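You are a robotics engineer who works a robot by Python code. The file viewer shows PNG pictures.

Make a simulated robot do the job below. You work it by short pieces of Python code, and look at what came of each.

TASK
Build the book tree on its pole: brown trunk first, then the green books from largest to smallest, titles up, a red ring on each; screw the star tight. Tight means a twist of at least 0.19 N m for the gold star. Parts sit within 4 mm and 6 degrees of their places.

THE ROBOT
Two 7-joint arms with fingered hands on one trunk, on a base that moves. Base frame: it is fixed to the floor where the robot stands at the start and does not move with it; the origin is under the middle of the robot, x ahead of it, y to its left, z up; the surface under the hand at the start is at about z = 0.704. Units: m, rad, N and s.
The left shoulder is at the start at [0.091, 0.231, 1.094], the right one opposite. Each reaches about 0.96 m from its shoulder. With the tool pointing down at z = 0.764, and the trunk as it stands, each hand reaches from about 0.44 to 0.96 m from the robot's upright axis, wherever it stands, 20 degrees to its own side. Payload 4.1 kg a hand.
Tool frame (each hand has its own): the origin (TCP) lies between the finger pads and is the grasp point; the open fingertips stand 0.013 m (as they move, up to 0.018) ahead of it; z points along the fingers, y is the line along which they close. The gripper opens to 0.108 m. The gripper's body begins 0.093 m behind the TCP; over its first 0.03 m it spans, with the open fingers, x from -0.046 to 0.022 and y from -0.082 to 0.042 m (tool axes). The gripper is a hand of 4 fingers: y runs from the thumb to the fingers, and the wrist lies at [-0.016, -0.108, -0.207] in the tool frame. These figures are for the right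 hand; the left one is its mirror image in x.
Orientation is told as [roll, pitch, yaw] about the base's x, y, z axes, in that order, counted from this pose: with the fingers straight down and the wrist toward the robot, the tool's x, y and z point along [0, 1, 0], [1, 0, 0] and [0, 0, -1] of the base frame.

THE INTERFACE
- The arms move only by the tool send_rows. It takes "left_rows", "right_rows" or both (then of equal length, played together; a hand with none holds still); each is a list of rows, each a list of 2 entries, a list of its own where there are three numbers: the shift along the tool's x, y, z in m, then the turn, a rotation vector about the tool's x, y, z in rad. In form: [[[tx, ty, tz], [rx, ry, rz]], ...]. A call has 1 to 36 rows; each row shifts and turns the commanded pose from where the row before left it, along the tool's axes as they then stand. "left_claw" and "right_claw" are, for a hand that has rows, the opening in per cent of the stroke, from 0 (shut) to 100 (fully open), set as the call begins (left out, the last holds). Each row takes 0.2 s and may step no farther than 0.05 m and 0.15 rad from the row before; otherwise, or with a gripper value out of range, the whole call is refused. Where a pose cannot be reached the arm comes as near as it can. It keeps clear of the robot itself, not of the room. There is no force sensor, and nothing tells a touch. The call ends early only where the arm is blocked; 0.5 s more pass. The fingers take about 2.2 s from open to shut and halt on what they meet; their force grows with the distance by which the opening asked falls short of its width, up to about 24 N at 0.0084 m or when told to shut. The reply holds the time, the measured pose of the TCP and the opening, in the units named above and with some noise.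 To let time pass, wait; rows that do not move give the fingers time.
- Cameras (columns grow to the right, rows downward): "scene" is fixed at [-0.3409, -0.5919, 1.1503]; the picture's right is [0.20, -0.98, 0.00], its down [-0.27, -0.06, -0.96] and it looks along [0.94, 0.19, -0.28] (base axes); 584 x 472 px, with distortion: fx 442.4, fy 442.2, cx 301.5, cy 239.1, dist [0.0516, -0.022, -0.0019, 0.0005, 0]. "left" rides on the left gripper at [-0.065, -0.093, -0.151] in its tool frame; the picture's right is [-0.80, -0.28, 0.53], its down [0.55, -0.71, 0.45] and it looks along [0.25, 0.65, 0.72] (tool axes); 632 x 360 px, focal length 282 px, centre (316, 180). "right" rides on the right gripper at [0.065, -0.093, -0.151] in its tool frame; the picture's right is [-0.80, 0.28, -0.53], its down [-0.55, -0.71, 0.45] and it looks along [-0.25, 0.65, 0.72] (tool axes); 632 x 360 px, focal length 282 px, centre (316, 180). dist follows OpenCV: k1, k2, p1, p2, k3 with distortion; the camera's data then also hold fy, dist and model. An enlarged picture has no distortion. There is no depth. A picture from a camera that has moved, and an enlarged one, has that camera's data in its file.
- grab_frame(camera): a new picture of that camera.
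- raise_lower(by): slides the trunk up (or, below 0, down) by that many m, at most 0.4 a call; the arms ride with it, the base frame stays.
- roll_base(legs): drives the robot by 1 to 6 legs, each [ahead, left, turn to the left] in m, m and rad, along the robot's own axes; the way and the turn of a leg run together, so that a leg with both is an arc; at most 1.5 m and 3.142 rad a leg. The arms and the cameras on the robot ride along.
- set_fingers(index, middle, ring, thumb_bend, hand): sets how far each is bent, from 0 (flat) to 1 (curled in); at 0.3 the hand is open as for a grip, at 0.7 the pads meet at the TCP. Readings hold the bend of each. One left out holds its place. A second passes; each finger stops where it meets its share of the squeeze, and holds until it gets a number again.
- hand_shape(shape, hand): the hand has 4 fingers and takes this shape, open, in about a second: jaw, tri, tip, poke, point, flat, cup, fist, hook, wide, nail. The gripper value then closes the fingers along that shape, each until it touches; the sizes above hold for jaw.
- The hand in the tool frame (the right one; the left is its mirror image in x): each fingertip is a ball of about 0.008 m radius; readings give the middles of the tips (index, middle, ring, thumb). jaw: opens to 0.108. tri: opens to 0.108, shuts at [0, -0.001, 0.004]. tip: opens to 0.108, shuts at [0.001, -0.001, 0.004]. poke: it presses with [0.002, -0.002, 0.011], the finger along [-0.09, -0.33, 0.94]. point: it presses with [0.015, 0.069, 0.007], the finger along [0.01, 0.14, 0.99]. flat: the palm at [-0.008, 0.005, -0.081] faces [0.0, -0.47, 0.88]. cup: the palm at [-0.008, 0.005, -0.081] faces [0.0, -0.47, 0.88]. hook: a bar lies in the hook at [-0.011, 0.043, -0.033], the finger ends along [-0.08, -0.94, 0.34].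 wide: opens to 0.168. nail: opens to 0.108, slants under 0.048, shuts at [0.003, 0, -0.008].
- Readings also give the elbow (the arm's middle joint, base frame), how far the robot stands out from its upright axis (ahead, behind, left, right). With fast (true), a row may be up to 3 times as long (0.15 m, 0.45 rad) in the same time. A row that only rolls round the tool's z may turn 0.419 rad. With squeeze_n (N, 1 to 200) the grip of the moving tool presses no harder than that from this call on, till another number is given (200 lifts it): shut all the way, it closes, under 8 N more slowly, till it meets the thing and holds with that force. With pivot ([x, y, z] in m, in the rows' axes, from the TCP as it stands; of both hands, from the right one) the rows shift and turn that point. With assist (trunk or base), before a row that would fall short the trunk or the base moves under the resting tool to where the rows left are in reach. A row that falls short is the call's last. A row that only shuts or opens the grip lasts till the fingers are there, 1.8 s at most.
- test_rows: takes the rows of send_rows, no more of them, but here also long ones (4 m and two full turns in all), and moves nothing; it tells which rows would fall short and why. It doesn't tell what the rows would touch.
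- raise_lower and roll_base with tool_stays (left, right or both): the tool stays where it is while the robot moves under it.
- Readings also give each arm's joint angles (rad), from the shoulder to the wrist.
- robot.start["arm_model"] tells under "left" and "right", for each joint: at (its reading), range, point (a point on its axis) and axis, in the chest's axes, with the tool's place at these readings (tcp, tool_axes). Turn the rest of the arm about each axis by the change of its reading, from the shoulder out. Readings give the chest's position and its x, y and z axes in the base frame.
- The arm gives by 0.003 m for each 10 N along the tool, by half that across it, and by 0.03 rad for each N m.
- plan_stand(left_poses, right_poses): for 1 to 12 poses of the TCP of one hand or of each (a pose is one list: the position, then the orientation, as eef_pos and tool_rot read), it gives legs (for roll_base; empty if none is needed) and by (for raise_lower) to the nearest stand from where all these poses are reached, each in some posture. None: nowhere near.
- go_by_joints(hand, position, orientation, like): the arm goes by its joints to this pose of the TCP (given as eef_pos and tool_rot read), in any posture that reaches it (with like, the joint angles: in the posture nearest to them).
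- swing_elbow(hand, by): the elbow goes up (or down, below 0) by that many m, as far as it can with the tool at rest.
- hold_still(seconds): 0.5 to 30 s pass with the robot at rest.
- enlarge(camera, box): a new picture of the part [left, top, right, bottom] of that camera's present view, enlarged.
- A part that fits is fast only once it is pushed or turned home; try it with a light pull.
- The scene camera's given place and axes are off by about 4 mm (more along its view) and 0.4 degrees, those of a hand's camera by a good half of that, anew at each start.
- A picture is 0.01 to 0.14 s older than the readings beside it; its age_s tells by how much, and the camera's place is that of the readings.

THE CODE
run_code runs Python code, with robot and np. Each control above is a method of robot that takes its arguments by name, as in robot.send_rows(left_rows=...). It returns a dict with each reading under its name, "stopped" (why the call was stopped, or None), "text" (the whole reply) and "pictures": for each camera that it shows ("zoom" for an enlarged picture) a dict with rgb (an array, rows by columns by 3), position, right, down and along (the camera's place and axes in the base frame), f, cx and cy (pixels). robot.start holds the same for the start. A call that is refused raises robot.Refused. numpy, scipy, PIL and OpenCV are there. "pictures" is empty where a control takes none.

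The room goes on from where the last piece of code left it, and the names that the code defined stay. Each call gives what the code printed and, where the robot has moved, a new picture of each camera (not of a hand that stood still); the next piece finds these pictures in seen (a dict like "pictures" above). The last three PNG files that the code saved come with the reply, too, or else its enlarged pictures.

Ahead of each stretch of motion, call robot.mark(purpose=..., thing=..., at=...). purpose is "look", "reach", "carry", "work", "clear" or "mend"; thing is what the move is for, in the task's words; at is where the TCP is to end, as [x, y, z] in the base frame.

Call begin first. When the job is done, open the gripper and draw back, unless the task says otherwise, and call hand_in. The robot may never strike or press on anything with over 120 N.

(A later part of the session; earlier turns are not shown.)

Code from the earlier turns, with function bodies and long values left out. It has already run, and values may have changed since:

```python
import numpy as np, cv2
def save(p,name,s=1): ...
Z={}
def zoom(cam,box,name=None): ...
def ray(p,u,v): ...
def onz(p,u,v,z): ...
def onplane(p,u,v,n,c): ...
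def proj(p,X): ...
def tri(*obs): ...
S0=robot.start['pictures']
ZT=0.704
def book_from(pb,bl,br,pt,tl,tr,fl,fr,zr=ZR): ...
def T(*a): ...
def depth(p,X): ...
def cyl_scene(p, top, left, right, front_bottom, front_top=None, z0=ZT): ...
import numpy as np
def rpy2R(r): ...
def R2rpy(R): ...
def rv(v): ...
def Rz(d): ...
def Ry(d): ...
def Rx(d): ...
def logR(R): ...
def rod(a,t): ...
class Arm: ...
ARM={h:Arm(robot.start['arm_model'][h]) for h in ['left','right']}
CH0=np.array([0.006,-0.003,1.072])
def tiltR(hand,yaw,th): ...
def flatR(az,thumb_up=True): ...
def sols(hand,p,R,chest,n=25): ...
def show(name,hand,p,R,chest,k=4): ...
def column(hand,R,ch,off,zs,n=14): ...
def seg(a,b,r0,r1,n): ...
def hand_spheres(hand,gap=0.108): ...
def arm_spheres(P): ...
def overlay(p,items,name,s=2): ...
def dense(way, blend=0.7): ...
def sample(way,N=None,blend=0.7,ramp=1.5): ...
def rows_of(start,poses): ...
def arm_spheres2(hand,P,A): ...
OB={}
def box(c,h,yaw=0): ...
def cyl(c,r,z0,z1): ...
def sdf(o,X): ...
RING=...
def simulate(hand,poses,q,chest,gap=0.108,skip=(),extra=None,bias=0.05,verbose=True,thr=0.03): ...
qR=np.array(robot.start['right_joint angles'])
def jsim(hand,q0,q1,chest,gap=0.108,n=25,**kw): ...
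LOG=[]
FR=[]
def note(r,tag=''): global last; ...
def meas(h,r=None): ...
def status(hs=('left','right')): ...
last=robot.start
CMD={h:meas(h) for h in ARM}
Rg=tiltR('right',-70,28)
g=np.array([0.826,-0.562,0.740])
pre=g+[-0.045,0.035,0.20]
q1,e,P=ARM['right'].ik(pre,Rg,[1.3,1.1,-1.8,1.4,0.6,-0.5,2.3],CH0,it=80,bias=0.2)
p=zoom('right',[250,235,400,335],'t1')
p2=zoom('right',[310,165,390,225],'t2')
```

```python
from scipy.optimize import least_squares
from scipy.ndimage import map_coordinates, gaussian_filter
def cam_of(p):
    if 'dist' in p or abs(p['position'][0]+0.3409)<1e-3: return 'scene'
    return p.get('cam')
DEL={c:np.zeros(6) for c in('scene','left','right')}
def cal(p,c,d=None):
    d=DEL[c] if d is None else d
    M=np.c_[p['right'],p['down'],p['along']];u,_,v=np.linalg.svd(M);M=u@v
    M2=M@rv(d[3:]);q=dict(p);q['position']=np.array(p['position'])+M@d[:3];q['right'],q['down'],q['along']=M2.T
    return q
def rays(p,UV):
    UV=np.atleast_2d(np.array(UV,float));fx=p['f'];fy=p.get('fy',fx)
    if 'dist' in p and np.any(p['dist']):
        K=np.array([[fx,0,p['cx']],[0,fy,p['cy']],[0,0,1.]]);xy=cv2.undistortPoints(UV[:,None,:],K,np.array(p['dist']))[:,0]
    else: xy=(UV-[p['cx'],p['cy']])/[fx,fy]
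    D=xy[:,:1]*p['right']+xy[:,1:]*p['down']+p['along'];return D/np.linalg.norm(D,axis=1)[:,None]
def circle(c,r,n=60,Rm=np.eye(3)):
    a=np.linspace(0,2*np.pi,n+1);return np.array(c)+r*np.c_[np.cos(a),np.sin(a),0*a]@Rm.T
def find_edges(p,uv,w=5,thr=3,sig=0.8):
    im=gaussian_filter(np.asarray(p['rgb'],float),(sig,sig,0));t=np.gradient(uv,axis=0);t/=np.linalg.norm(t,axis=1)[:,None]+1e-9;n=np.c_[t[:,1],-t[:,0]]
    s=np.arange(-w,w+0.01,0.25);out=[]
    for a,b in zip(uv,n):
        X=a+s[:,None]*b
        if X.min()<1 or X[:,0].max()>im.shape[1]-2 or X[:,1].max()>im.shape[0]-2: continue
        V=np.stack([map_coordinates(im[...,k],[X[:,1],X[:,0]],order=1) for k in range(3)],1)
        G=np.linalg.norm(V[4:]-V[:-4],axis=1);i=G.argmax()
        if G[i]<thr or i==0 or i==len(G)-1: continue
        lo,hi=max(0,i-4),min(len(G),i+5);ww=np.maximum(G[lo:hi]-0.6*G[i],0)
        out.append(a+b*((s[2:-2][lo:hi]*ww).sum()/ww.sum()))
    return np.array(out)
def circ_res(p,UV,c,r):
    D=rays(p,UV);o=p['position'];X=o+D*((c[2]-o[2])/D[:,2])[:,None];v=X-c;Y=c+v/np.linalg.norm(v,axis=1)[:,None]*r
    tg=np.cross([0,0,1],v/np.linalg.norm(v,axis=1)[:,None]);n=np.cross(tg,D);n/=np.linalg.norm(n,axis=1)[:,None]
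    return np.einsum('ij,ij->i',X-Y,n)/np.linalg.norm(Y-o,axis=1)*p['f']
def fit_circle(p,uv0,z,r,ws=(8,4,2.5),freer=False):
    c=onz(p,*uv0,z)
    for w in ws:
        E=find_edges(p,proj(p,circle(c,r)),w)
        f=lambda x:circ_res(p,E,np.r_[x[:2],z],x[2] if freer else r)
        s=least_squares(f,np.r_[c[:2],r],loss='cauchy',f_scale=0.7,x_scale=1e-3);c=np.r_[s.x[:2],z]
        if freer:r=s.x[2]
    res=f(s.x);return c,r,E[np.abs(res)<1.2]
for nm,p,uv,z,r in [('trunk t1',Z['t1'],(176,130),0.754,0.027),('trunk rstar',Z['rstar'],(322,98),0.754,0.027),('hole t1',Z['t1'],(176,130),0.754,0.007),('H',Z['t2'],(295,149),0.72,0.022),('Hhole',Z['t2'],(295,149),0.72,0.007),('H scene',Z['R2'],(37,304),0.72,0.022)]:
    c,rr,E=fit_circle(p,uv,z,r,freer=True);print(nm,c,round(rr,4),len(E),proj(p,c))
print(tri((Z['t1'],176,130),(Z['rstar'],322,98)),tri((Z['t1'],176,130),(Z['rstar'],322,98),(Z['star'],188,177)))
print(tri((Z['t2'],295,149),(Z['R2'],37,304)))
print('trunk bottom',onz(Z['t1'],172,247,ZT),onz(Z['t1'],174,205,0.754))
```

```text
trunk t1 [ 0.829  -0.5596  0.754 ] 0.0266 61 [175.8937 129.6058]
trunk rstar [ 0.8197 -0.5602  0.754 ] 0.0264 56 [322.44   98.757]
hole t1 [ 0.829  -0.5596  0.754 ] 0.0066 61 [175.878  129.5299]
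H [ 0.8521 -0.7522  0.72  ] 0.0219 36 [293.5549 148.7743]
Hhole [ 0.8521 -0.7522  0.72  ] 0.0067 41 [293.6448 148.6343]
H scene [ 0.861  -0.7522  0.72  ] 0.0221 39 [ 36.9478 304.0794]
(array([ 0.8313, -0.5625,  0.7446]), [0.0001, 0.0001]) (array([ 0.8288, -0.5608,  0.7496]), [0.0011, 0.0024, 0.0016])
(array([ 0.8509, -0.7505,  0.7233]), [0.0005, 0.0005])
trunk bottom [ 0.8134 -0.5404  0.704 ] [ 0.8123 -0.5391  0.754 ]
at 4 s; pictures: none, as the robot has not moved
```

```python
OBS=[]  # (cam, frame, pic, kind, name, data)
PAR={'zt':np.array([0.704]),'ringdim':np.array([0.022,0.016,0.0067]),'trunkdim':np.array([0.027,0.045])}
PRI={'zt':(np.array([0.704]),0.001)}
for k,v in RING.items(): PAR['ring'+k]=np.array(v)
PAR['trunk']=np.array([0.829,-0.561])
for c in DEL: PAR['cam_'+c]=np.zeros(6)
PRI['cam_scene']=(np.zeros(6),np.array([0.003,0.003,0.005,0.005,0.005,0.005]))
for c in ARM: PRI['cam_'+c]=(np.zeros(6),np.array([0.002,0.002,0.002,0.003,0.003,0.003]))
def geom(name,kind,P):
    zt=P['zt'][0]
    if name.startswith('ring'): return np.r_[P[name],zt+P['ringdim'][1]],P['ringdim'][0 if kind=='out' else 2]
    if name=='trunk': return np.r_[P[name],zt+P['trunkdim'][1]],(P['trunkdim'][0] if kind=='out' else P['ringdim'][2])
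def add_circle(cam,fr,p,name,uv=None,kinds=('out','in'),ws=(6,3,2)):
    pc=cal(p,cam)
    if cam!='scene' and 'fr_'+fr+cam not in PAR:
        PAR['fr_'+fr+cam]=np.zeros(6);PRI['fr_'+fr+cam]=(np.zeros(6),np.array([4e-4]*3+[1.2e-3]*3))
    for kind in kinds:
        c,r=geom(name,kind,PAR)
        if uv is None: uv=proj(pc,c)
        px=r*pc['f']/depth(pc,c)
        if px<5: continue
        c,r,E=fit_circle(pc,uv,c[2],r,ws=[min(w,px*0.5) for w in ws],freer=True);uv=proj(pc,c)
        print(cam,fr,name,kind,c,round(r,4),len(E))
        if len(E)>15: OBS.append((cam,fr,{k:v for k,v in p.items() if k!='rgb'},kind,name,E))
def add_point(cam,fr,p,name,uv,init=None):
    if cam!='scene' and 'fr_'+fr+cam not in PAR:
        PAR['fr_'+fr+cam]=np.zeros(6);PRI['fr_'+fr+cam]=(np.zeros(6),np.array([4e-4]*3+[1.2e-3]*3))
    if name not in PAR: PAR[name]=np.array(init,float)
    OBS.append((cam,fr,{k:v for k,v in p.items() if k!='rgb'},'pt',name,np.array(uv,float)))
def bundle(show=True):
    keys=list(PAR);sz=[len(PAR[k]) for k in keys];ix=np.r_[0,np.cumsum(sz)];x0=np.concatenate([PAR[k] for k in keys])
    def un(x): return {k:x[ix[i]:ix[i+1]] for i,k in enumerate(keys)}
    def f(x):
        P=un(x);out=[(x-x0)/0.5]
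        for k,(m,s) in PRI.items(): out.append((P[k]-m)/s)
        for cam,fr,p,kind,name,E in OBS:
            d=P['cam_'+cam]+(P['fr_'+fr+cam] if cam!='scene' else 0);pc=cal(p,cam,d)
            if kind=='pt': out.append((proj(pc,P[name])-E)/1.0)
            elif kind=='fn': out.append(E(pc,P))
            else: c,r=geom(name,kind,P);out.append(circ_res(pc,E,c,r)/0.4/np.sqrt(len(E)/6))
        return np.concatenate(out)
    s=least_squares(f,x0,x_scale=1e-3,loss='soft_l1',f_scale=2.0,max_nfev=25);P=un(s.x);sd=un(np.sqrt(np.diag(np.linalg.inv(s.jac.T@s.jac))))
    for k in keys: PAR[k]=P[k].copy()
    for c in DEL: DEL[c]=PAR['cam_'+c]
    if show:
        print('cost',round(s.cost,1))
        for k in keys:
            if not k.startswith('fr_'): print(k,PAR[k],'+-',np.round(sd[k]*1000,1))
import io,contextlib
with contextlib.redirect_stdout(io.StringIO()) as buf:
    for n,uv in dict(D=(326,374),C=(295,273),B=(376,86),A=(197,51)).items(): add_circle('scene','s',Z['rg2'],'ring'+n,uv)
    for n,uv in dict(E=(436,127),F=(232,192),G=(127,272)).items(): add_circle('scene','s',Z['rg1'],'ring'+n,uv)
    add_circle('scene','s',Z['R2'],'ringH',(37,304))
    for n,uv in dict(A=(196,90),B=(232,132),C=(166,218),D=(148,281)).items(): add_circle('right','start',S0['right'],'ring'+n,uv,kinds=('out',),ws=(2.5,2,1.5))
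    add_circle('right','start',Z['rstar'],'trunk',(322,98))
    add_circle('right','t',Z['t1'],'trunk',(176,130));add_circle('right','t',Z['t2'],'ringH',(294,149))
    pA=zoom('left',[500,110,632,190]);pE=zoom('left',[345,300,450,360])
    add_circle('left','start',pA,'ringA');add_circle('left','start',pE,'ringE')
print(buf.getvalue())
for nm,init,obs in [('rk1',[0.6581,-0.152,0.704],[('scene','a',(394,352)),('right','rbooks2',(238,211))]),
   ('rk2',[0.6562,-0.1537,0.734],[('scene','a',(392,312)),('right','rbooks2',(234,167))]),
   ('rk3',[0.8334,-0.1719,0.734],[('scene','a',(507,229)),('right','rbooks2',(505,68)),('left','lbooks',(396,28))]),
   ('fg1',[0.5812,-0.5599,0.8426],[('scene','R1',(206,84)),('right','rbooks',(270,62))]),
   ('fg2',[0.5796,-0.5783,0.8433],[('scene','R1',(239,85)),('right','rbooks',(288,76))]),
   ('fg3',[0.4087,-0.5657,0.8424],[('scene','R1',(201,195)),('right','rbooks',(184,310))]),
   ('al1',[0.6927,-0.1342,0.7927],[('scene','L2',(315,248)),('left','lbooks',(442,172))]),
   ('al2',[0.8015,-0.1453,0.7935],[('scene','L2',(468,154)),('left','lbooks',(366,37))]),
   ('co1',[0.686,-0.0083,0.821],[('scene','L1',(318,171)),('left','L3',(355,271))]),
   ('co2',[0.8354,-0.024,0.8221],[('scene','L1',(573,51)),('left','L3',(280,18))])]:
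    for c,z,uv in obs: add_point(c,'start',Z[z],nm,uv,init)
bundle()
```

```text
scene s ringD out [ 0.4331 -0.4352  0.72  ] 0.0218 60
scene s ringD in [ 0.4332 -0.4352  0.72  ] 0.0066 61
scene s ringC out [ 0.514  -0.4059  0.72  ] 0.0218 58
scene s ringC in [ 0.5141 -0.4058  0.72  ] 0.0066 61
scene s ringB out [ 0.7239 -0.4014  0.72  ] 0.0218 59
scene s ringB in [ 0.724  -0.4014  0.72  ] 0.0066 61
scene s ringA out [ 0.7532 -0.3027  0.72  ] 0.0218 58
scene s ringA in [ 0.7533 -0.3027  0.72  ] 0.0065 61
scene s ringE out [0.6046 0.0161 0.72  ] 0.0216 59
scene s ringE in [0.6046 0.0161 0.72  ] 0.0065 61
scene s ringF out [0.5266 0.06   0.72  ] 0.0215 59
scene s ringF in [0.5266 0.0601 0.72  ] 0.0065 61
scene s ringG out [0.4525 0.0534 0.72  ] 0.0216 59
scene s ringG in [0.4525 0.0535 0.72  ] 0.0065 61
scene s ringH out [ 0.8611 -0.7522  0.72  ] 0.0221 39
scene s ringH in [ 0.861  -0.7524  0.72  ] 0.0066 61
right start ringA out [ 0.7518 -0.3028  0.72  ] 0.0218 59
right start ringB out [ 0.7203 -0.4017  0.72  ] 0.0217 58
right start ringC out [ 0.511  -0.4056  0.72  ] 0.0219 57
right start ringD out [ 0.4296 -0.4349  0.72  ] 0.0219 54
right start trunk out [ 0.8257 -0.5616  0.749 ] 0.0267 57
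right start trunk in [ 0.8258 -0.5616  0.749 ] 0.0066 61
right t trunk out [ 0.8303 -0.5612  0.749 ] 0.0269 61
right t trunk in [ 0.8303 -0.5612  0.749 ] 0.0067 61
right t ringH out [ 0.8521 -0.7522  0.72  ] 0.0219 38
right t ringH in [ 0.8521 -0.7523  0.72  ] 0.0067 40
left start ringA out [ 0.7507 -0.3059  0.72  ] 0.0218 61
left start ringA in [ 0.7507 -0.3059  0.72  ] 0.0067 61
left start ringE out [0.6054 0.0175 0.72  ] 0.0229 5
left start ringE in [0.6059 0.0178 0.72  ] 0.0063 6

cost 18.0
zt [0.704] +- [1.]
ringdim [0.0218 0.0186 0.0066] +- [0.1 2.5 0. ]
trunkdim [0.0268 0.0464] +- [0.1 2.5]
ringA [ 0.7535 -0.3045] +- [1.7 1.2]
ringB [ 0.722  -0.4034] +- [1.5 1.1]
ringC [ 0.5128 -0.4071] +- [1.1 1. ]
ringD [ 0.4316 -0.4362] +- [1. 1.]
ringE [0.6115 0.0181] +- [2.2 2.4]
ringF [0.534  0.0631] +- [2.2 2.7]
ringG [0.4594 0.0567] +- [2.1 2.8]
ringH [ 0.85  -0.753] +- [1.4 1.5]
trunk [ 0.8288 -0.5631] +- [1.4 0.9]
cam_scene [ 0.0014 -0.0006 -0.0003  0.0011  0.001   0.0082] +- [2.  1.7 3.2 0.9 1.7 1.1]
cam_left [-0.0012 -0.0011  0.0007  0.0005 -0.002  -0.0028] +- [1.7 1.6 1.5 2.6 2.8 2.4]
cam_right [ 0.0013 -0.0001  0.0006  0.002   0.0023  0.0007] +- [1.3 1.2 1.4 2.  1.9 2. ]
rk1 [ 0.6594 -0.1541  0.7073] +- [2.  1.9 2.6]
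rk2 [ 0.66   -0.1539  0.7354] +- [2.  1.9 2.5]
rk3 [ 0.8373 -0.172   0.7352] +- [2.3 1.7 2.5]
fg1 [ 0.5845 -0.5617  0.8419] +- [1.9 1.2 2.2]
fg2 [ 0.583  -0.5804  0.8425] +- [1.8 1.2 2.2]
fg3 [ 0.4107 -0.5672  0.8421] +- [1.1 1.2 2. ]
al1 [ 0.6954 -0.1344  0.7955] +- [1.7 1.7 2.1]
al2 [ 0.8046 -0.1454  0.7958] +- [2.2 1.7 2.2]
co1 [ 0.6872 -0.0098  0.8258] +- [1.8 2.1 2. ]
co2 [ 0.8362 -0.025   0.8264] +- [2.6 2.2 2.2]
at 4 s; pictures: 028_zoom.png, 029_zoom.png
```

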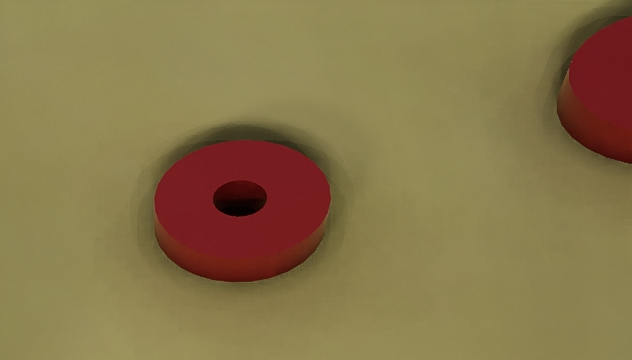

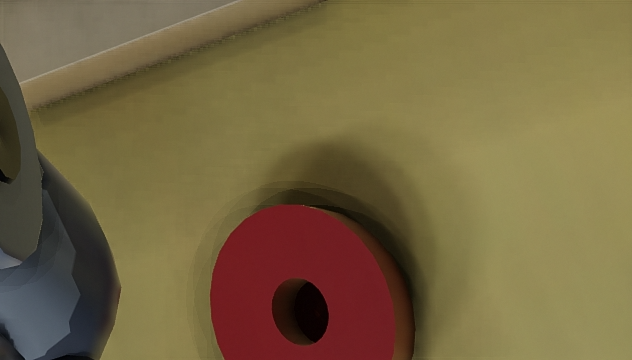

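```python
add_circle('left','start',pE,'ringE',(300,312))
PRI['zt']=(np.array([0.704]),0.002)
PRI['ringdim']=(np.array([0.0219,0.016,0.0067]),np.array([0.0002,0.0001,0.001]))
PRI['trunkdim']=(np.array([0.0269,0.045]),np.array([0.0002,0.0005]))
bundle()
robot.mark(purpose='reach',thing='red ring',at=[0.61,0.018,0.715])
note(robot.hand_shape(shape='tip',hand='left'))
print(last['left_fingertips'],last['left_bend'],last['left_finger_gap'])
```

```text
left start ringE out [0.6116 0.0177 0.7226] 0.0218 38
left start ringE in [0.6116 0.0177 0.7226] 0.0067 61
cost 21.3
zt [0.7048] +- [1.4]
ringdim [0.0219 0.016  0.0067] +- [0.1 0.1 0. ]
trunkdim [0.0269 0.0448] +- [0.1 0.5]
ringA [ 0.7544 -0.3045] +- [1.2 1.1]
ringB [ 0.7228 -0.4036] +- [1.1 1. ]
ringC [ 0.5132 -0.4073] +- [0.9 1. ]
ringD [ 0.4318 -0.4364] +- [1.  0.9]
ringE [0.6123 0.0191] +- [1.5 1.8]
ringF [0.5347 0.0644] +- [1.5 1.9]
ringG [0.4599 0.0579] +- [1.5 1.9]
ringH [ 0.8507 -0.754 ] +- [1.2 1. ]
trunk [ 0.8291 -0.5632] +- [1.1 0.9]
cam_scene [ 0.0017  0.0003 -0.002   0.0007  0.001   0.0085] +- [1.9 1.3 2.4 0.9 1.7 0.6]
cam_left [-0.0019 -0.0009  0.0011  0.0008 -0.0018 -0.0022] +- [1.7 1.3 1.3 2.4 2.4 1.8]
cam_right [ 0.0011  0.      0.0011  0.0019  0.0022 -0.0001] +- [1.1 1.1 1.3 2.  1.8 1.9]
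rk1 [ 0.6599 -0.1537  0.7056] +- [1.8 1.7 1.9]
rk2 [ 0.6605 -0.1536  0.7338] +- [1.8 1.7 1.8]
rk3 [ 0.8385 -0.1715  0.7334] +- [1.8 1.5 1.7]
fg1 [ 0.5855 -0.5622  0.8403] +- [1.6 1.  1.5]
fg2 [ 0.584  -0.581   0.8409] +- [1.6 1.  1.5]
fg3 [ 0.411  -0.5678  0.8406] +- [1.  1.  1.4]
al1 [ 0.6963 -0.1339  0.7939] +- [1.4 1.5 1.4]
al2 [ 0.8059 -0.1449  0.7941] +- [1.7 1.5 1.4]
co1 [ 0.6882 -0.0088  0.8243] +- [1.5 1.7 1.3]
co2 [ 0.8379 -0.024   0.8247] +- [1.9 1.8 1.4]
[[-0.0009, 0.0592, 0.0041], [0.0099, -0.0045, -0.0496], [0.027, -0.0074, -0.0541], [0.0063, -0.06, 0.0023]] [0.31, 0.92, 0.92, 0.31] 0.104
at 5 s; pictures: scene, left
```

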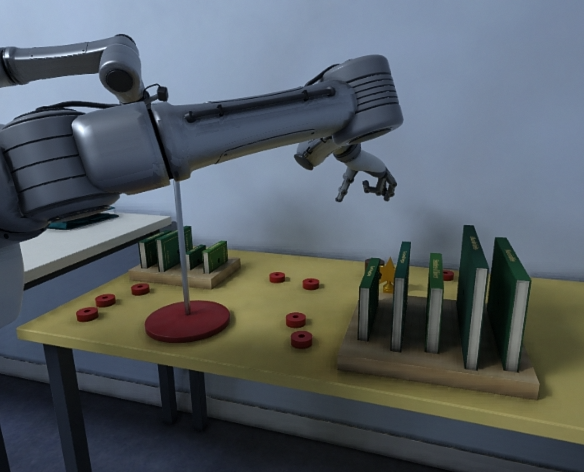

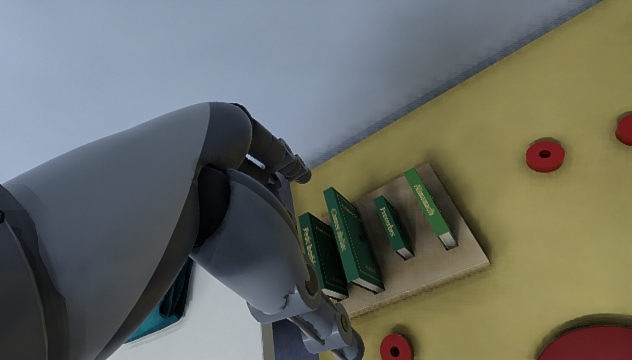

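```python
def hand_spheres(hand,gap=0.108):
    shape=SHAPE[hand]
    g=gap/2+0.008;k=(g-0.008)/0.054
    S=seg([-0.016,-0.108,-0.207],[-0.016,-0.045,-0.125],0.042,0.037,4)+seg([-0.013,-0.02,-0.11],[-0.012,0.01,-0.095],0.036,0.032,2)
    S+=[(np.array([0.065,-0.093,-0.151])-0.008*np.array([-0.25,0.65,0.72]),0.025)]
    for i,x in enumerate((0.009,-0.01,-0.028)):
        if (shape=='tip' and i>0) or (shape=='tri' and i>1):
            S+=seg([x,0.03,-0.08],[x,0.028,-0.035],0.013,0.012,3)+seg([x,0.028,-0.035],[x,-0.005,-0.05],0.012,0.008,3)[1:];continue
        pip=[x,0.04+0.026*k,-0.04]
        S+=seg([x,0.03,-0.08],pip,0.013,0.012,3)+seg(pip,[0.001 if shape=='tip' else x,g,0.004],0.012,0.008,4)[1:]
    ip=[-0.006,-0.04-0.018*k,-0.045]
    S+=seg([-0.006,-0.035,-0.09],ip,0.02,0.014,3)+seg(ip,[-0.003,-g,0.003],0.013,0.008,4)[1:]
    C=np.array([s[0] for s in S]);r=np.array([s[1] for s in S])
    if hand=='left': C=C*[-1,1,1]
    return C,r
SHAPE={'left':'tip','right':'tri'};GAP={'left':0.108,'right':0.108};LOAD={'left':None,'right':None}
def sync_obs():
    for k in RING:
        if 'ring'+k in OB: OB['ring'+k]=cyl(PAR['ring'+k],0.022,ZT,ZT+0.016)
sync_obs()
def plan(left=None,right=None,skip=(),thr=0.03,blend=0.7,gap=None,test=True,delay=None,stretch=True):
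    W={h:[CMD[h]]+w for h,w in (('left',left),('right',right)) if w}
    delay=delay or {}
    n={h:len(sample(W[h],blend=blend))+delay.get(h,0) for h in W};N=max(n.values())
    PS={}
    for h in W:
        d=delay.get(h,0);s=[CMD[h]]*d+sample(W[h],N-d if stretch else None,blend);PS[h]=s+[s[-1]]*(N-len(s))
    ch=np.array(last['chest position']);sp={}
    for h in ARM:
        gp=(gap or {}).get(h,last[h+'_finger_gap'])
        q,sp[h]=simulate(h,PS.get(h,[CMD[h]]),np.array(last[h+'_joint angles']),ch,gap=gp,skip=skip,extra=LOAD[h],thr=thr,verbose=h in PS)
    dm=[]
    for i in range(N):
        (A,ra),(Bc,rb)=[sp[h][min(i,len(sp[h])-1)] for h in ARM];dm.append((np.linalg.norm(A[:,None]-Bc[None],axis=2)-ra[:,None]-rb[None]).min())
    print('arm-arm %.3f at %d'%(min(dm),np.argmin(dm)))
    if test:
        t=robot.test_rows(**{h+'_rows':rows_of(CMD[h],PS[h][:36]) for h in PS})['text'];print('\n'.join(l for l in t.split('\n') if 'fingertips' not in l))
    return PS
def run(PS,tag='',**kw):
    N=len(next(iter(PS.values())))
    for a in range(0,N,36):
        args={h+'_rows':rows_of(CMD[h],PS[h][a:a+36]) for h in PS}
        r=note(robot.send_rows(**args,**kw),tag)
        for h in PS: CMD[h]=PS[h][min(a+36,N)-1]
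        if r['stopped'] or 'short' in r['text']:
            print(r['text']);break
    status(list(PS))
    return r
RgL=tiltR('left',-30,28)
gL=np.r_[PAR['ringG'],0.7048+0.0105]-RgL@[0.001,0,0.004]
gR=np.r_[PAR['trunk'],0.7048+0.028]-Rg@[-0.001,0,0.004]
PS=plan(left=[(gL+[0.02,0.0,0.12],RgL),(gL+[0,0,0.04],RgL,0.7)],right=[(gR+[0,0,0.10],Rg),(gR+[0,0,0.045],Rg,0.7)],gap={'left':0.06,'right':0.075},thr=0.06)
```

```text
left 11 rows err 0.0000 margin 0.42 maxdq 0.15 end q [ 1.06  1.11 -1.33  2.09 -2.02  0.57 -2.16] elbow [0.35 0.52 1.03]
     [('hand', 'ringG', 0.031, 10), ('hand', 'ringF', 0.038, 10), ('hand', 'table', 0.043, 10)]
right 11 rows err 0.0000 margin 0.81 maxdq 0.06 end q [ 1.13  1.1  -1.48  1.15  0.81 -0.83  2.16] elbow [ 0.36 -0.51  1.04]
     [('hand', 'trunk', 0.021, 10), ('hand', 'star', 0.041, 10)]
arm-arm 0.287 at 0
every row is in reach
at 5 s; pictures: scene
```

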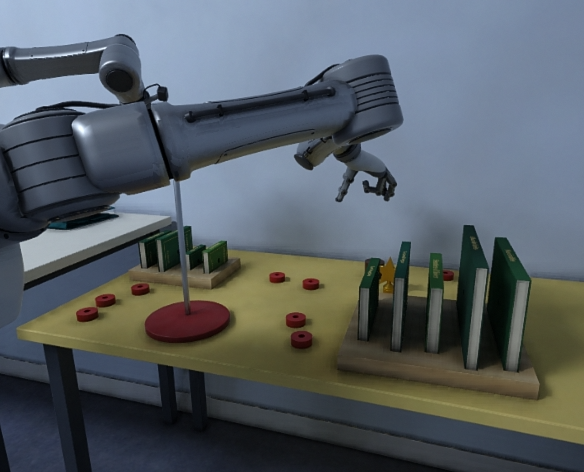

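```python
robot.mark(purpose='reach',thing='brown trunk (right hand) and first red ring (left hand)',at=gR.tolist())
run(PS,'pre1',left_claw=56,right_claw=68)
print(last['left_fingertips'],last['right_fingertips'])
```

```text
left [0.4581 0.0604 0.7579] [-0.489 -0.003 -0.523] gap 0.0626 q [ 0.99  1.1  -1.24  2.1  -2.02  0.61 -2.2 ] elbow [0.33 0.53 1.01]
    off cmd [-2.3  1.6 -1.4] [-0.1  -0.14  0.03]
right [ 0.8292 -0.562   0.7819] [ 0.486 -0.001 -1.222] gap 0.0736 q [ 1.22  1.11 -1.65  1.17  0.85 -0.77  2.24] elbow [ 0.36 -0.51  1.06]
    off cmd [1.  1.6 0.1] [-0.11  0.13 -0.02]
t 8.3 chest [0.0047, -0.0006, 1.0715] base [0.0023, 0.003, -0.002]
[[0.0001, 0.0387, 0.004], [0.0102, -0.005, -0.0507], [0.0261, -0.0073, -0.0599], [0.0038, -0.0374, 0.0035]] [[0.0085, 0.0437, 0.0044], [-0.0098, 0.0438, 0.0034], [-0.0271, -0.0075, -0.0602], [-0.0049, -0.0437, 0.0024]]
at 8 s; pictures: scene, right, left
```

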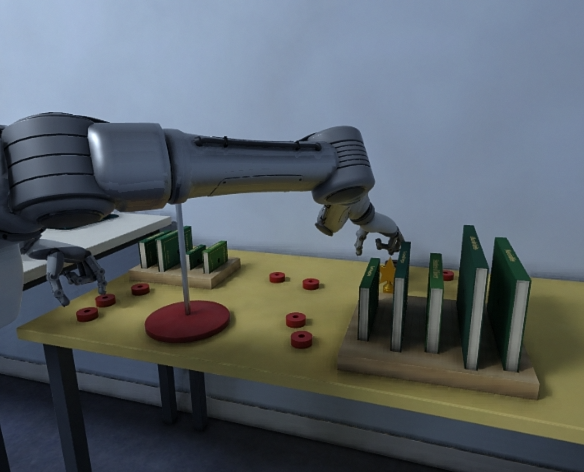

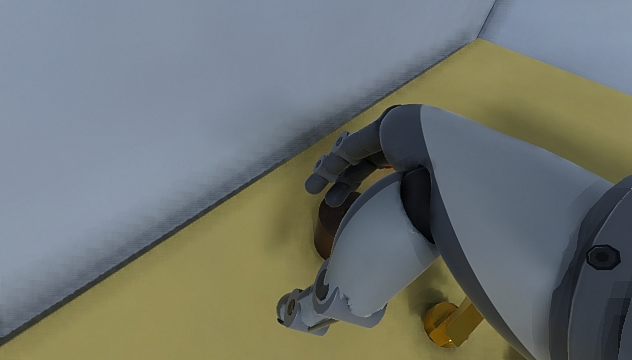

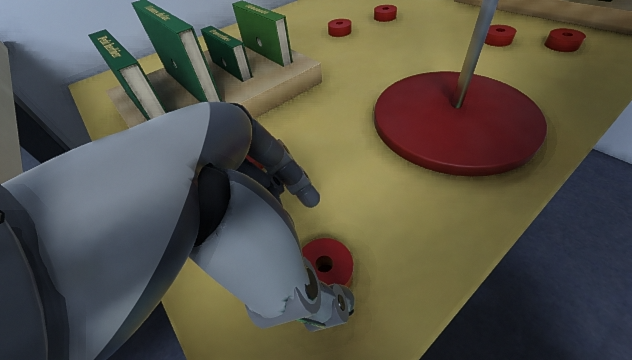

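```python
pG=zoom('left',[280,225,386,295]);pAB=zoom('left',[315,0,421,50]);pCD=zoom('left',[475,10,595,70]);pB=zoom('left',[360,50,560,185]);pT=zoom('right',[290,180,396,270])
add_circle('left','p1',pG,'ringG',ws=(10,4,2))
add_circle('left','p1',pAB,'ringA');add_circle('left','p1',pAB,'ringB');add_circle('left','p1',pCD,'ringC');add_circle('left','p1',pCD,'ringD')
bundle()
overlay(cal(pG,'left'),[('line',circle(np.r_[PAR['ringG'],PAR['zt'][0]+0.016],0.022))],'o1.png',1)
overlay(cal(pT,'right'),[('line',circle(np.r_[PAR['trunk'],PAR['zt'][0]+z],0.027)) for z in (0,0.045)],'o2.png',1)
save(pB,'o3.png')
```

```text
left p1 ringG out [0.4598 0.0588 0.7208] 0.0219 16
left p1 ringG in [0.4587 0.0605 0.7208] 0.0067 60
left p1 ringA out [ 0.7485 -0.297   0.7208] 0.0215 58
left p1 ringA in [ 0.7486 -0.2971  0.7208] 0.0065 61
left p1 ringB out [ 0.7169 -0.3946  0.7208] 0.0066 42
left p1 ringB in [ 0.7169 -0.3946  0.7208] 0.0065 61
left p1 ringC out [ 0.5144 -0.407   0.7208] 0.0211 7
Traceback (most recent call last):
  File "code18", line 41, in fit_circle
    s=least_squares(f,np.r_[c[:2],r],loss='cauchy',f_scale=0.7,x_scale=1e-3);c=np.r_[s.x[:2],z]
  File "code18", line 40, in <lambda>
    f=lambda x:circ_res(p,E,np.r_[x[:2],z],x[2] if freer else r)
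               ~~~~~~~~^^^^^^^^^^^^^^^^^^^^^^^^^^^^^^^^^^^^^^^^^
  File "code18", line 33, in circ_res
    D=rays(p,UV);o=p['position'];X=o+D*((c[2]-o[2])/D[:,2])[:,None];v=X-c;Y=c+v/np.linalg.norm(v,axis=1)[:,None]*r
  File "code18", line 16, in rays
    else: xy=(UV-[p['cx'],p['cy']])/[fx,fy]
              ~~^~~~~~~~~~~~~~~~~~
ValueError: operands could not be broadcast together with shapes (1,0) (2,)
at 8 s; pictures: 038_zoom.png, 039_zoom.png, 040_zoom.png
```

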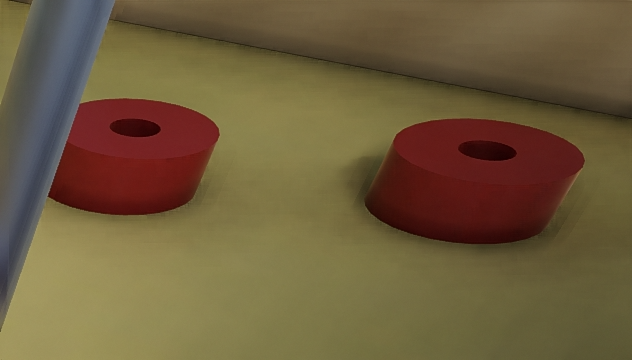

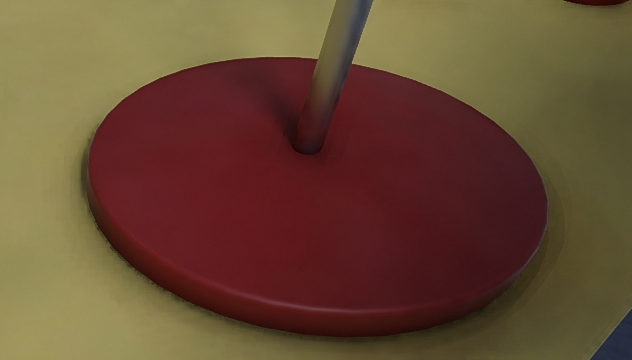

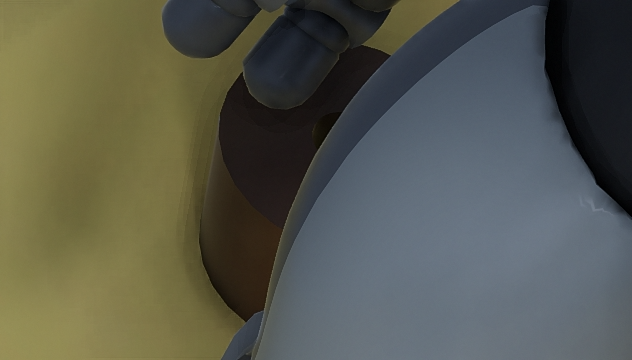

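```python
OBS[:]=[o for o in OBS if not(o[0]=='left' and o[1]=='p1')]
def gradmag(p,sig=1.2):
    im=gaussian_filter(np.asarray(p['rgb'],float),(sig,sig,0));gy,gx=np.gradient(im,axis=(0,1));return gx,gy
def shift_search(p,curves,rad=25):
    gx,gy=gradmag(p);H,W=gx.shape[:2];U=[];Nn=[]
    for uv in curves:
        t=np.gradient(uv,axis=0);t/=np.linalg.norm(t,axis=1)[:,None]+1e-9;U.append(uv);Nn.append(np.c_[t[:,1],-t[:,0]])
    U=np.vstack(U);Nn=np.vstack(Nn);best=(-1,0,0)
    for du in range(-rad,rad+1):
        for dv in range(-rad,rad+1):
            u=np.round(U[:,0]+du).astype(int);v=np.round(U[:,1]+dv).astype(int);ok=(u>=0)&(u<W)&(v>=0)&(v<H)
            g=np.linalg.norm(gx[v[ok],u[ok]]*Nn[ok,:1]+gy[v[ok],u[ok]]*Nn[ok,1:],axis=1);sc=np.minimum(g,6).sum()
            if sc>best[0]:best=(sc,du,dv)
    return np.array(best[1:])
def newframe(cam,fr):
    if cam!='scene' and 'fr_'+fr+cam not in PAR:
        PAR['fr_'+fr+cam]=np.zeros(6);PRI['fr_'+fr+cam]=(np.zeros(6),np.array([5e-4]*3+[1.2e-3]*3))
def add_ring(cam,fr,p,name,rad=25,kinds=('out','in')):
    pc=cal(p,cam);cs=[proj(pc,circle(*geom(name,k,PAR))) for k in ('out','in')]
    sh=shift_search(pc,cs,rad);uv=proj(pc,geom(name,'in',PAR)[0])+sh;newframe(cam,fr)
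    for kind in kinds:
        c0,r0=geom(name,kind,PAR)
        try: c,r,E=fit_circle(pc,uv,c0[2],r0,ws=(4,2.5,2),freer=True)
        except Exception as e: print(name,kind,'failed');continue
        ok=len(E)>15 and abs(r/r0-1)<0.06;print(cam,fr,name,kind,c,round(r,4),len(E),'' if ok else 'REJECTED')
        if ok: OBS.append((cam,fr,{k:v for k,v in p.items() if k!='rgb'},kind,name,E))
PAR['pole']=np.array([0.476,-0.174]);PAR['poletilt']=np.zeros(2);PRI['poletilt']=(np.zeros(2),0.002);PAR['poler']=np.array([0.006]);PRI['poler']=(np.array([0.006]),0.0002)
def pole_axis(P,z): return np.c_[P['pole'][0]+P['poletilt'][0]*(z-1.1),P['pole'][1]+P['poletilt'][1]*(z-1.1),z]
def add_pole(cam,fr,p,z0,z1,rad=25,key=None):
    pc=cal(p,cam);zs=np.linspace(z0,z1,30);X=pole_axis(PAR,zs);n=np.cross([0,0,1],X[0]-pc['position']);n/=np.linalg.norm(n)
    cs=[proj(pc,X+s*0.006*n) for s in(1,-1)];sh=shift_search(pc,cs,rad);newframe(cam,fr);Es=[]
    for c in cs:
        E=find_edges(pc,c+sh,3.5);d=cv2.fitLine(E.astype(np.float32),cv2.DIST_HUBER,0,0.01,0.01).ravel();res=(E-d[2:])@[d[1],-d[0]];Es.append(E[np.abs(res)<0.8])
    def fn(pc,P):
        a=np.r_[P['poletilt'],1];o=np.r_[P['pole'],1.1]-pc['position'];out=[]
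        for s,E in zip((1,-1),Es):
            D=rays(pc,E);m=np.cross(a,D);m/=np.linalg.norm(m,axis=1)[:,None]
            out.append((-(m@o)-s*P['poler'][0])/np.linalg.norm(o[:2])*pc['f']/0.4/np.sqrt(len(E)/3))
        return np.concatenate(out)
    print('pole',cam,fr,sh,[len(E) for E in Es],np.round([fn(pc,PAR)[[0,-1]]],1))
    OBS.append((cam,fr,{k:v for k,v in p.items() if k!='rgb'},'fn','pole',fn))
add_ring('left','p1',pG,'ringG')
for p_,n in ((pAB,'A'),(pAB,'B'),(pCD,'C'),(pCD,'D')): add_ring('left','p1',p_,'ring'+n)
add_ring('right','p1',pT,'trunk',kinds=('out',))
add_pole('left','p1',pB,0.74,0.79);add_pole('scene','s',Z['base'],0.745,0.80);add_pole('scene','s',Z['poletop'],1.01,1.08)
bundle()
overlay(cal(pG,'left'),[('line',circle(np.r_[PAR['ringG'],PAR['zt'][0]+0.016],0.022))],'o1.png',1)
overlay(cal(pT,'right'),[('line',circle(np.r_[PAR['trunk'],PAR['zt'][0]+z],0.027)) for z in (0,0.045)],'o2.png',1)
for k in PAR:
    if k.startswith('fr_'): print(k,np.round(PAR[k]*1000,2))
```

```text
left p1 ringG out [0.4587 0.0605 0.7208] 0.0217 36 
left p1 ringG in [0.4587 0.0605 0.7208] 0.0067 60 
left p1 ringA out [ 0.7485 -0.297   0.7208] 0.0215 58 
left p1 ringA in [ 0.7486 -0.2971  0.7208] 0.0065 61 
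left p1 ringB out [ 0.7168 -0.3945  0.7208] 0.0215 58 
left p1 ringB in [ 0.7169 -0.3946  0.7208] 0.0065 61 
left p1 ringC out [ 0.5101 -0.3991  0.7208] 0.0215 50 
left p1 ringC in [ 0.5102 -0.3991  0.7208] 0.0066 61 
left p1 ringD out [ 0.4297 -0.428   0.7208] 0.0216 56 
left p1 ringD in [ 0.4297 -0.4281  0.7208] 0.0066 61 
trunk out failed
pole left p1 [ 5 17] [28, 30] [[-7.5 -6.9]]
pole scene s [ 5 25] [29, 29] [[-2.3 -2.4]]
pole scene s [  0 -25] [30, 30] [[-2.3 -2.4]]
cost 33.1
zt [0.7036] +- [1.1]
ringdim [0.0219 0.016  0.0067] +- [0.  0.1 0. ]
trunkdim [0.0269 0.0449] +- [0.1 0.4]
ringA [ 0.7558 -0.304 ] +- [0.8 0.8]
ringB [ 0.7239 -0.4034] +- [0.7 0.7]
ringC [ 0.5136 -0.4069] +- [0.7 0.7]
ringD [ 0.4319 -0.436 ] +- [0.8 0.7]
ringE [0.6138 0.0207] +- [0.9 1. ]
ringF [0.5359 0.0661] +- [1. 1.]
ringG [0.4609 0.0597] +- [1. 1.]
ringH [ 0.8517 -0.7548] +- [1.  0.9]
trunk [ 0.83   -0.5634] +- [0.9 0.7]
cam_scene [ 0.0007  0.0014 -0.0035  0.0012  0.0019  0.009 ] +- [1.5 1.  1.6 0.3 1.3 0.5]
cam_left [-0.0028 -0.0011  0.0018  0.0028 -0.002  -0.0019] +- [1.  1.2 1.  1.2 1.5 1.3]
cam_right [0.0008 0.0001 0.0013 0.002  0.002  0.001 ] +- [1.  1.1 1.  1.9 1.7 1.7]
rk1 [ 0.661  -0.1527  0.7045] +- [1.5 1.3 1.6]
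rk2 [ 0.6616 -0.1526  0.7327] +- [1.5 1.3 1.5]
rk3 [ 0.8402 -0.1707  0.7323] +- [1.4 1.  1.4]
fg1 [ 0.5859 -0.5623  0.8393] +- [1.5 0.9 1.4]
fg2 [ 0.5843 -0.5811  0.8399] +- [1.5 0.9 1.4]
fg3 [ 0.4111 -0.5677  0.8395] +- [0.9 0.9 1.2]
al1 [ 0.6977 -0.1329  0.7929] +- [1.  0.9 1.1]
al2 [ 0.8077 -0.144   0.7931] +- [1.3 1.  1.2]
co1 [ 0.6898 -0.0074  0.8234] +- [1.1 1.  1.1]
co2 [ 0.84   -0.0228  0.8238] +- [1.4 1.2 1.2]
pole [ 0.4739 -0.1754] +- [1.  0.9]
poletilt [-0.0003 -0.    ] +- [1.7 0.9]
poler [0.006] +- [0.]
fr_startright [ 0.    0.03 -0.09  0.28  0.33  0.33]
fr_tright [ 0.03 -0.02  0.14  0.03 -0.03 -0.18]
fr_startleft [-0.07  0.22  0.17 -0.77 -0.47  0.38]
fr_p1left [-0.03 -0.27 -0.1   1.29  0.16 -0.7 ]
fr_p1right [0. 0. 0. 0. 0. 0.]
at 8 s; pictures: o1.png, o2.png
```

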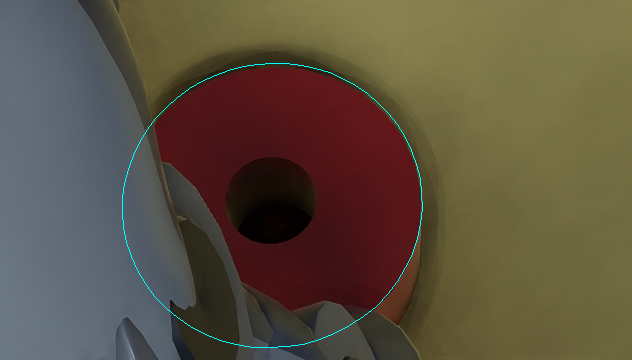

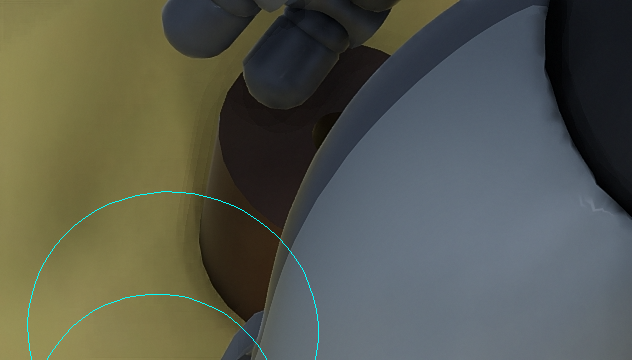

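```python
pr=robot.grab_frame(camera='right')['pictures']['right'];prc=cal(pr,'right')
print({k:v for k,v in pT.items() if k!='rgb'})
print('pred',proj(prc,np.r_[PAR['trunk'],0.749]))
print('seen top centre at',onz(cal(pT,'right'),338,137,0.749))
print('star base',onz(prc,440,325,0.715))
overlay(prc,[('line',circle(np.r_[PAR['trunk'],PAR['zt'][0]+z],0.027)) for z in (0,0.045)]+[('pt',[[0.717,-0.604,0.704],[0.8517,-0.7548,0.72]])],'o1.png',2)
ps=zoom('scene',[340,205,430,305]);overlay(cal(ps,'scene'),[('line',circle(np.r_[PAR['trunk'],PAR['zt'][0]+z],0.027)) for z in (0,0.045)],'o2.png',2)
print(LOG[-1][1]['text'])
print(np.round([p for p,R in PS['right']],3))
```

```text
{'position': array([ 0.7853, -0.4795,  0.946 ]), 'right': array([-0.7997, -0.5925,  0.0968]), 'down': array([-0.5005,  0.5691, -0.6523]), 'along': array([ 0.3315, -0.5702, -0.7517]), 'f': 1127.4, 'cx': 208.0, 'cy': 0.0, 'age_s': 0.105}
pred [307.5731 259.0392]
seen top centre at [ 0.8277 -0.6176  0.749 ]
star base [ 0.7237 -0.5997  0.715 ]
time_s: 8.3
left_eef_pos: [0.4581, 0.0604, 0.7579]
left_tool_rot: [-0.489, -0.003, -0.523]
left_finger_gap: 0.0626
left_shape: tip
left_bend: [0.47, 0.93, 0.95, 0.45]
left_fingertips: [[0.0001, 0.0387, 0.004], [0.0102, -0.005, -0.0507], [0.0261, -0.0073, -0.0599], [0.0038, -0.0374, 0.0035]]
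left_joint angles: [0.988, 1.101, -1.241, 2.1, -2.018, 0.611, -2.201]
left_elbow: [0.3339, 0.5253, 1.0092]
right_eef_pos: [0.8292, -0.562, 0.7819]
right_tool_rot: [0.486, -0.001, -1.222]
right_finger_gap: 0.0736
right_shape: tri
right_bend: [0.43, 0.43, 0.95, 0.43]
right_fingertips: [[0.0085, 0.0437, 0.0044], [-0.0098, 0.0438, 0.0034], [-0.0271, -0.0075, -0.0602], [-0.0049, -0.0437, 0.0024]]
right_joint angles: [1.222, 1.114, -1.651, 1.173, 0.852, -0.773, 2.236]
right_elbow: [0.3575, -0.5113, 1.0598]
left joints allow a turn about the tool's z of: [0.175, -5.76]
right joints allow a turn about the tool's z of: [0.698, -1.571]
trunk travel left (down, up): [-0.575, 0.365]
robot x, y, heading: [0.0023, 0.003, -0.002]
stands out: [0.867, 0.289, 0.592, 0.646]
chest position: [0.0047, -0.0006, 1.0715]
chest axes: [[1.0, 0.0, -0.0043], [0.0, 1.0, 0.0007], [0.0043, -0.0007, 1.0]]
[[ 0.784 -0.529  0.934]
 [ 0.791 -0.535  0.917]
 [ 0.799 -0.541  0.899]
 [ 0.808 -0.548  0.882]
 [ 0.815 -0.553  0.864]
 [ 0.821 -0.558  0.847]
 [ 0.825 -0.561  0.83 ]
 [ 0.827 -0.563  0.815]
 [ 0.828 -0.563  0.8  ]
 [ 0.828 -0.564  0.787]
 [ 0.828 -0.564  0.782]]
at 8 s; pictures: o1.png, o2.png
```

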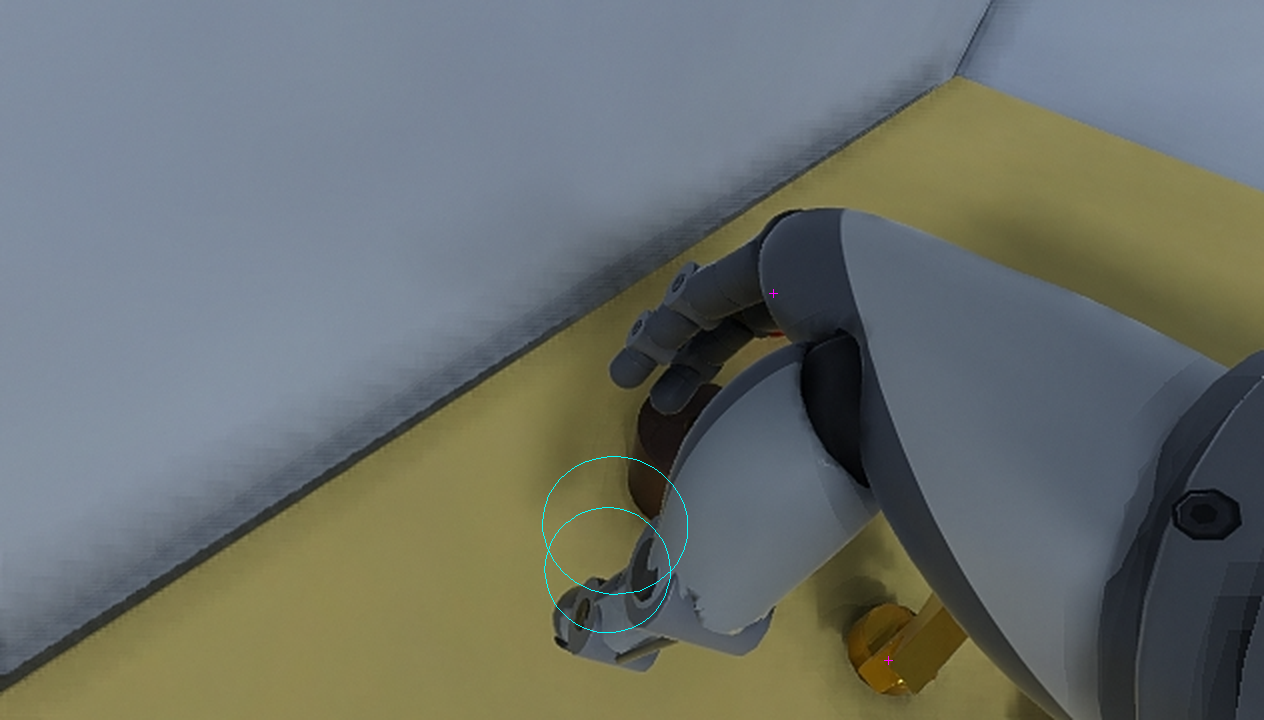

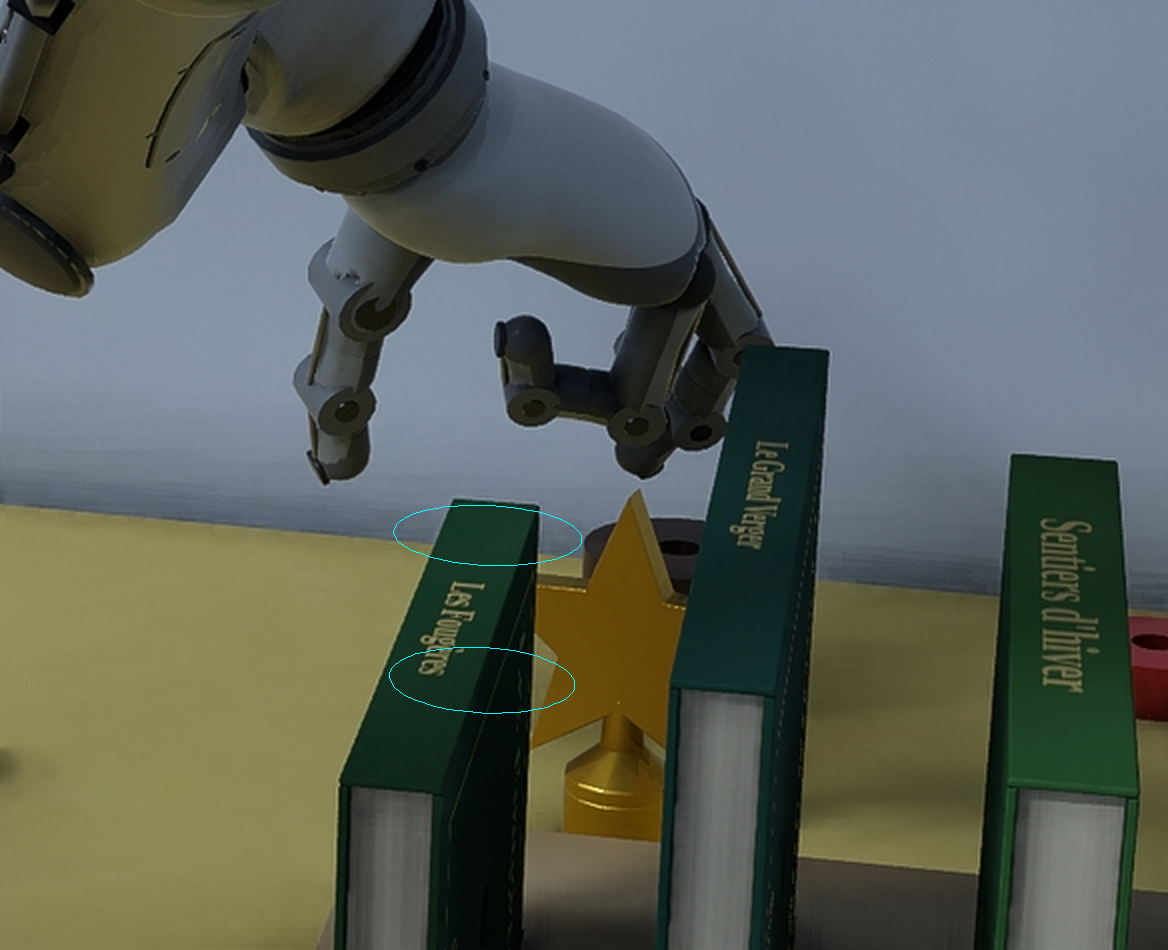

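```python
psc=cal(ps,'scene');pTc=cal(pT,'right')
print(tri((psc,683/2,547/2),(pTc,338,135)))
c0=np.array([0.828,-0.618,PAR['zt'][0]+0.045])
E=find_edges(pTc,proj(pTc,circle(c0,0.0269,120)),6)
best=None
for dx in np.arange(-0.004,0.0041,0.002):
  for dy in np.arange(-0.004,0.0041,0.002):
    c,r,E=fit_circle(pTc,proj(pTc,c0+[dx,dy,0]),c0[2],0.0269,ws=(5,3,2))
    if best is None or len(E)>best[0]: best=(len(E),c)
print(best);TR=best[1]
pS=zoom('right',[400,280,506,360]);pSc=cal(pS,'right')
overlay(pTc,[('line',circle(TR-[0,0,z],0.027)) for z in (0,0.045)],'o1.png',1)
overlay(psc,[('line',circle(TR-[0,0,z],0.027)) for z in (0,0.045)],'o2.png',1)
save(pS,'o3.png')
```

```text
(array([ 0.8283, -0.6191,  0.7482]), [0.0004, 0.0004])
(19, array([ 0.8266, -0.6185,  0.7486]))
at 8 s; pictures: o1.png, o2.png, o3.png
```

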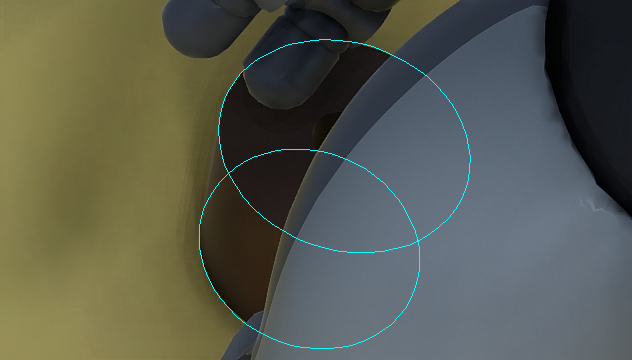

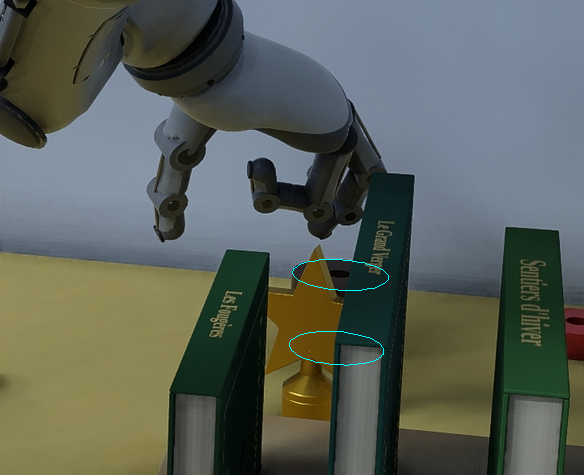

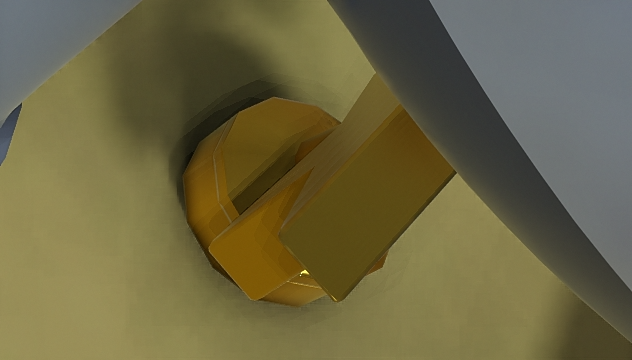

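```python
OBS[:]=[o for o in OBS if o[4]!='trunk' or True]
TR=np.array([0.8270,-0.6187]);OB['trunk']=cyl(TR,0.027,ZT,0.749)
stc=cal(Z['star'],'scene')
print('leg front',tri((stc,222,331),(pSc,255,300)))
print('leg back',onz(pSc,210,250,0.733),'arm',onz(pSc,280,235,0.777),onz(pSc,337,302,0.777))
print('base',onz(pSc,287,198,0.715),103*depth(pSc,[0.72,-0.6,0.715])/pSc['f'])
print('tip',onplane(stc,296,147,[1,0,0],[0.716,0,0]),onplane(stc,284,333,[1,0,0],[0.722,0,0]),onplane(stc,284,360,[1,0,0],[0.722,0,0]))
del OB['star']
OB['star1']=box([0.722,-0.602,0.742],[0.016,0.039,0.038],8);OB['star2']=box([0.722,-0.602,0.79],[0.006,0.007,0.015],8)
OB['Foug']=box([0.498,-0.565,0.775],[0.0875,0.01,0.065],-4.35)
for yaw,th in ((-70,28),(-85,28),(-95,28),(-100,25)):
    Rg=tiltR('right',yaw,th);gR=np.r_[TR,0.7036+0.030]-Rg@[-0.002,0,0.004]
    print(yaw,th);PS=plan(right=[(gR+[0,0,0.045],Rg,0.6),(gR,Rg,0.4)],skip=['table'],thr=0.06)
```

```text
leg front (array([ 0.7219, -0.5805,  0.7255]), [0.0004, 0.0004])
leg back [ 0.7322 -0.5789  0.733 ] arm [ 0.7366 -0.5657  0.777 ] [ 0.7283 -0.5628  0.777 ]
base [ 0.7197 -0.6037  0.715 ] 0.017814743534261133
tip [ 0.716  -0.6045  0.8016] [ 0.722  -0.6036  0.7264] [ 0.722  -0.6041  0.7156]
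-70 28
right 7 rows err 0.0000 margin 0.80 maxdq 0.06 end q [ 1.09  1.03 -1.53  0.91  0.91 -0.64  2.04] elbow [ 0.36 -0.5   1.01]
     [('hand', 'star2', 0.002, 6), ('hand', 'trunk', 0.01, 6), ('hand', 'star1', 0.017, 6), ('arm', 'Foug', 0.039, 6), ('hand', 'ringH', 0.059, 6)]
arm-arm 0.322 at 0
every row is in reach
-85 28
right 8 rows err 0.0000 margin 0.74 maxdq 0.06 end q [ 1.1   0.96 -1.5   0.86  0.85 -0.87  2.25] elbow [ 0.38 -0.48  1.  ]
     [('hand', 'star2', 0.005, 7), ('hand', 'trunk', 0.01, 7), ('hand', 'star1', 0.015, 7), ('arm', 'Foug', 0.057, 7)]
arm-arm 0.321 at 0
every row is in reach
-95 28
right 10 rows err 0.0000 margin 0.66 maxdq 0.06 end q [ 1.11  0.87 -1.46  0.76  0.85 -1.    2.33] elbow [ 0.4  -0.45  0.99]
     [('hand', 'star2', 0.009, 9), ('hand', 'trunk', 0.01, 9), ('hand', 'star1', 0.012, 9)]
arm-arm 0.321 at 0
every row is in reach
-100 25
right 11 rows err 0.0000 margin 0.49 maxdq 0.10 end q [ 1.16  0.75 -1.49  0.53  0.96 -1.05  2.24] elbow [ 0.42 -0.41  0.99]
     [('hand', 'trunk', 0.01, 10), ('hand', 'star1', 0.015, 10), ('hand', 'star2', 0.018, 10)]
arm-arm 0.321 at 0
every row is in reach
at 8 s; pictures: scene
```

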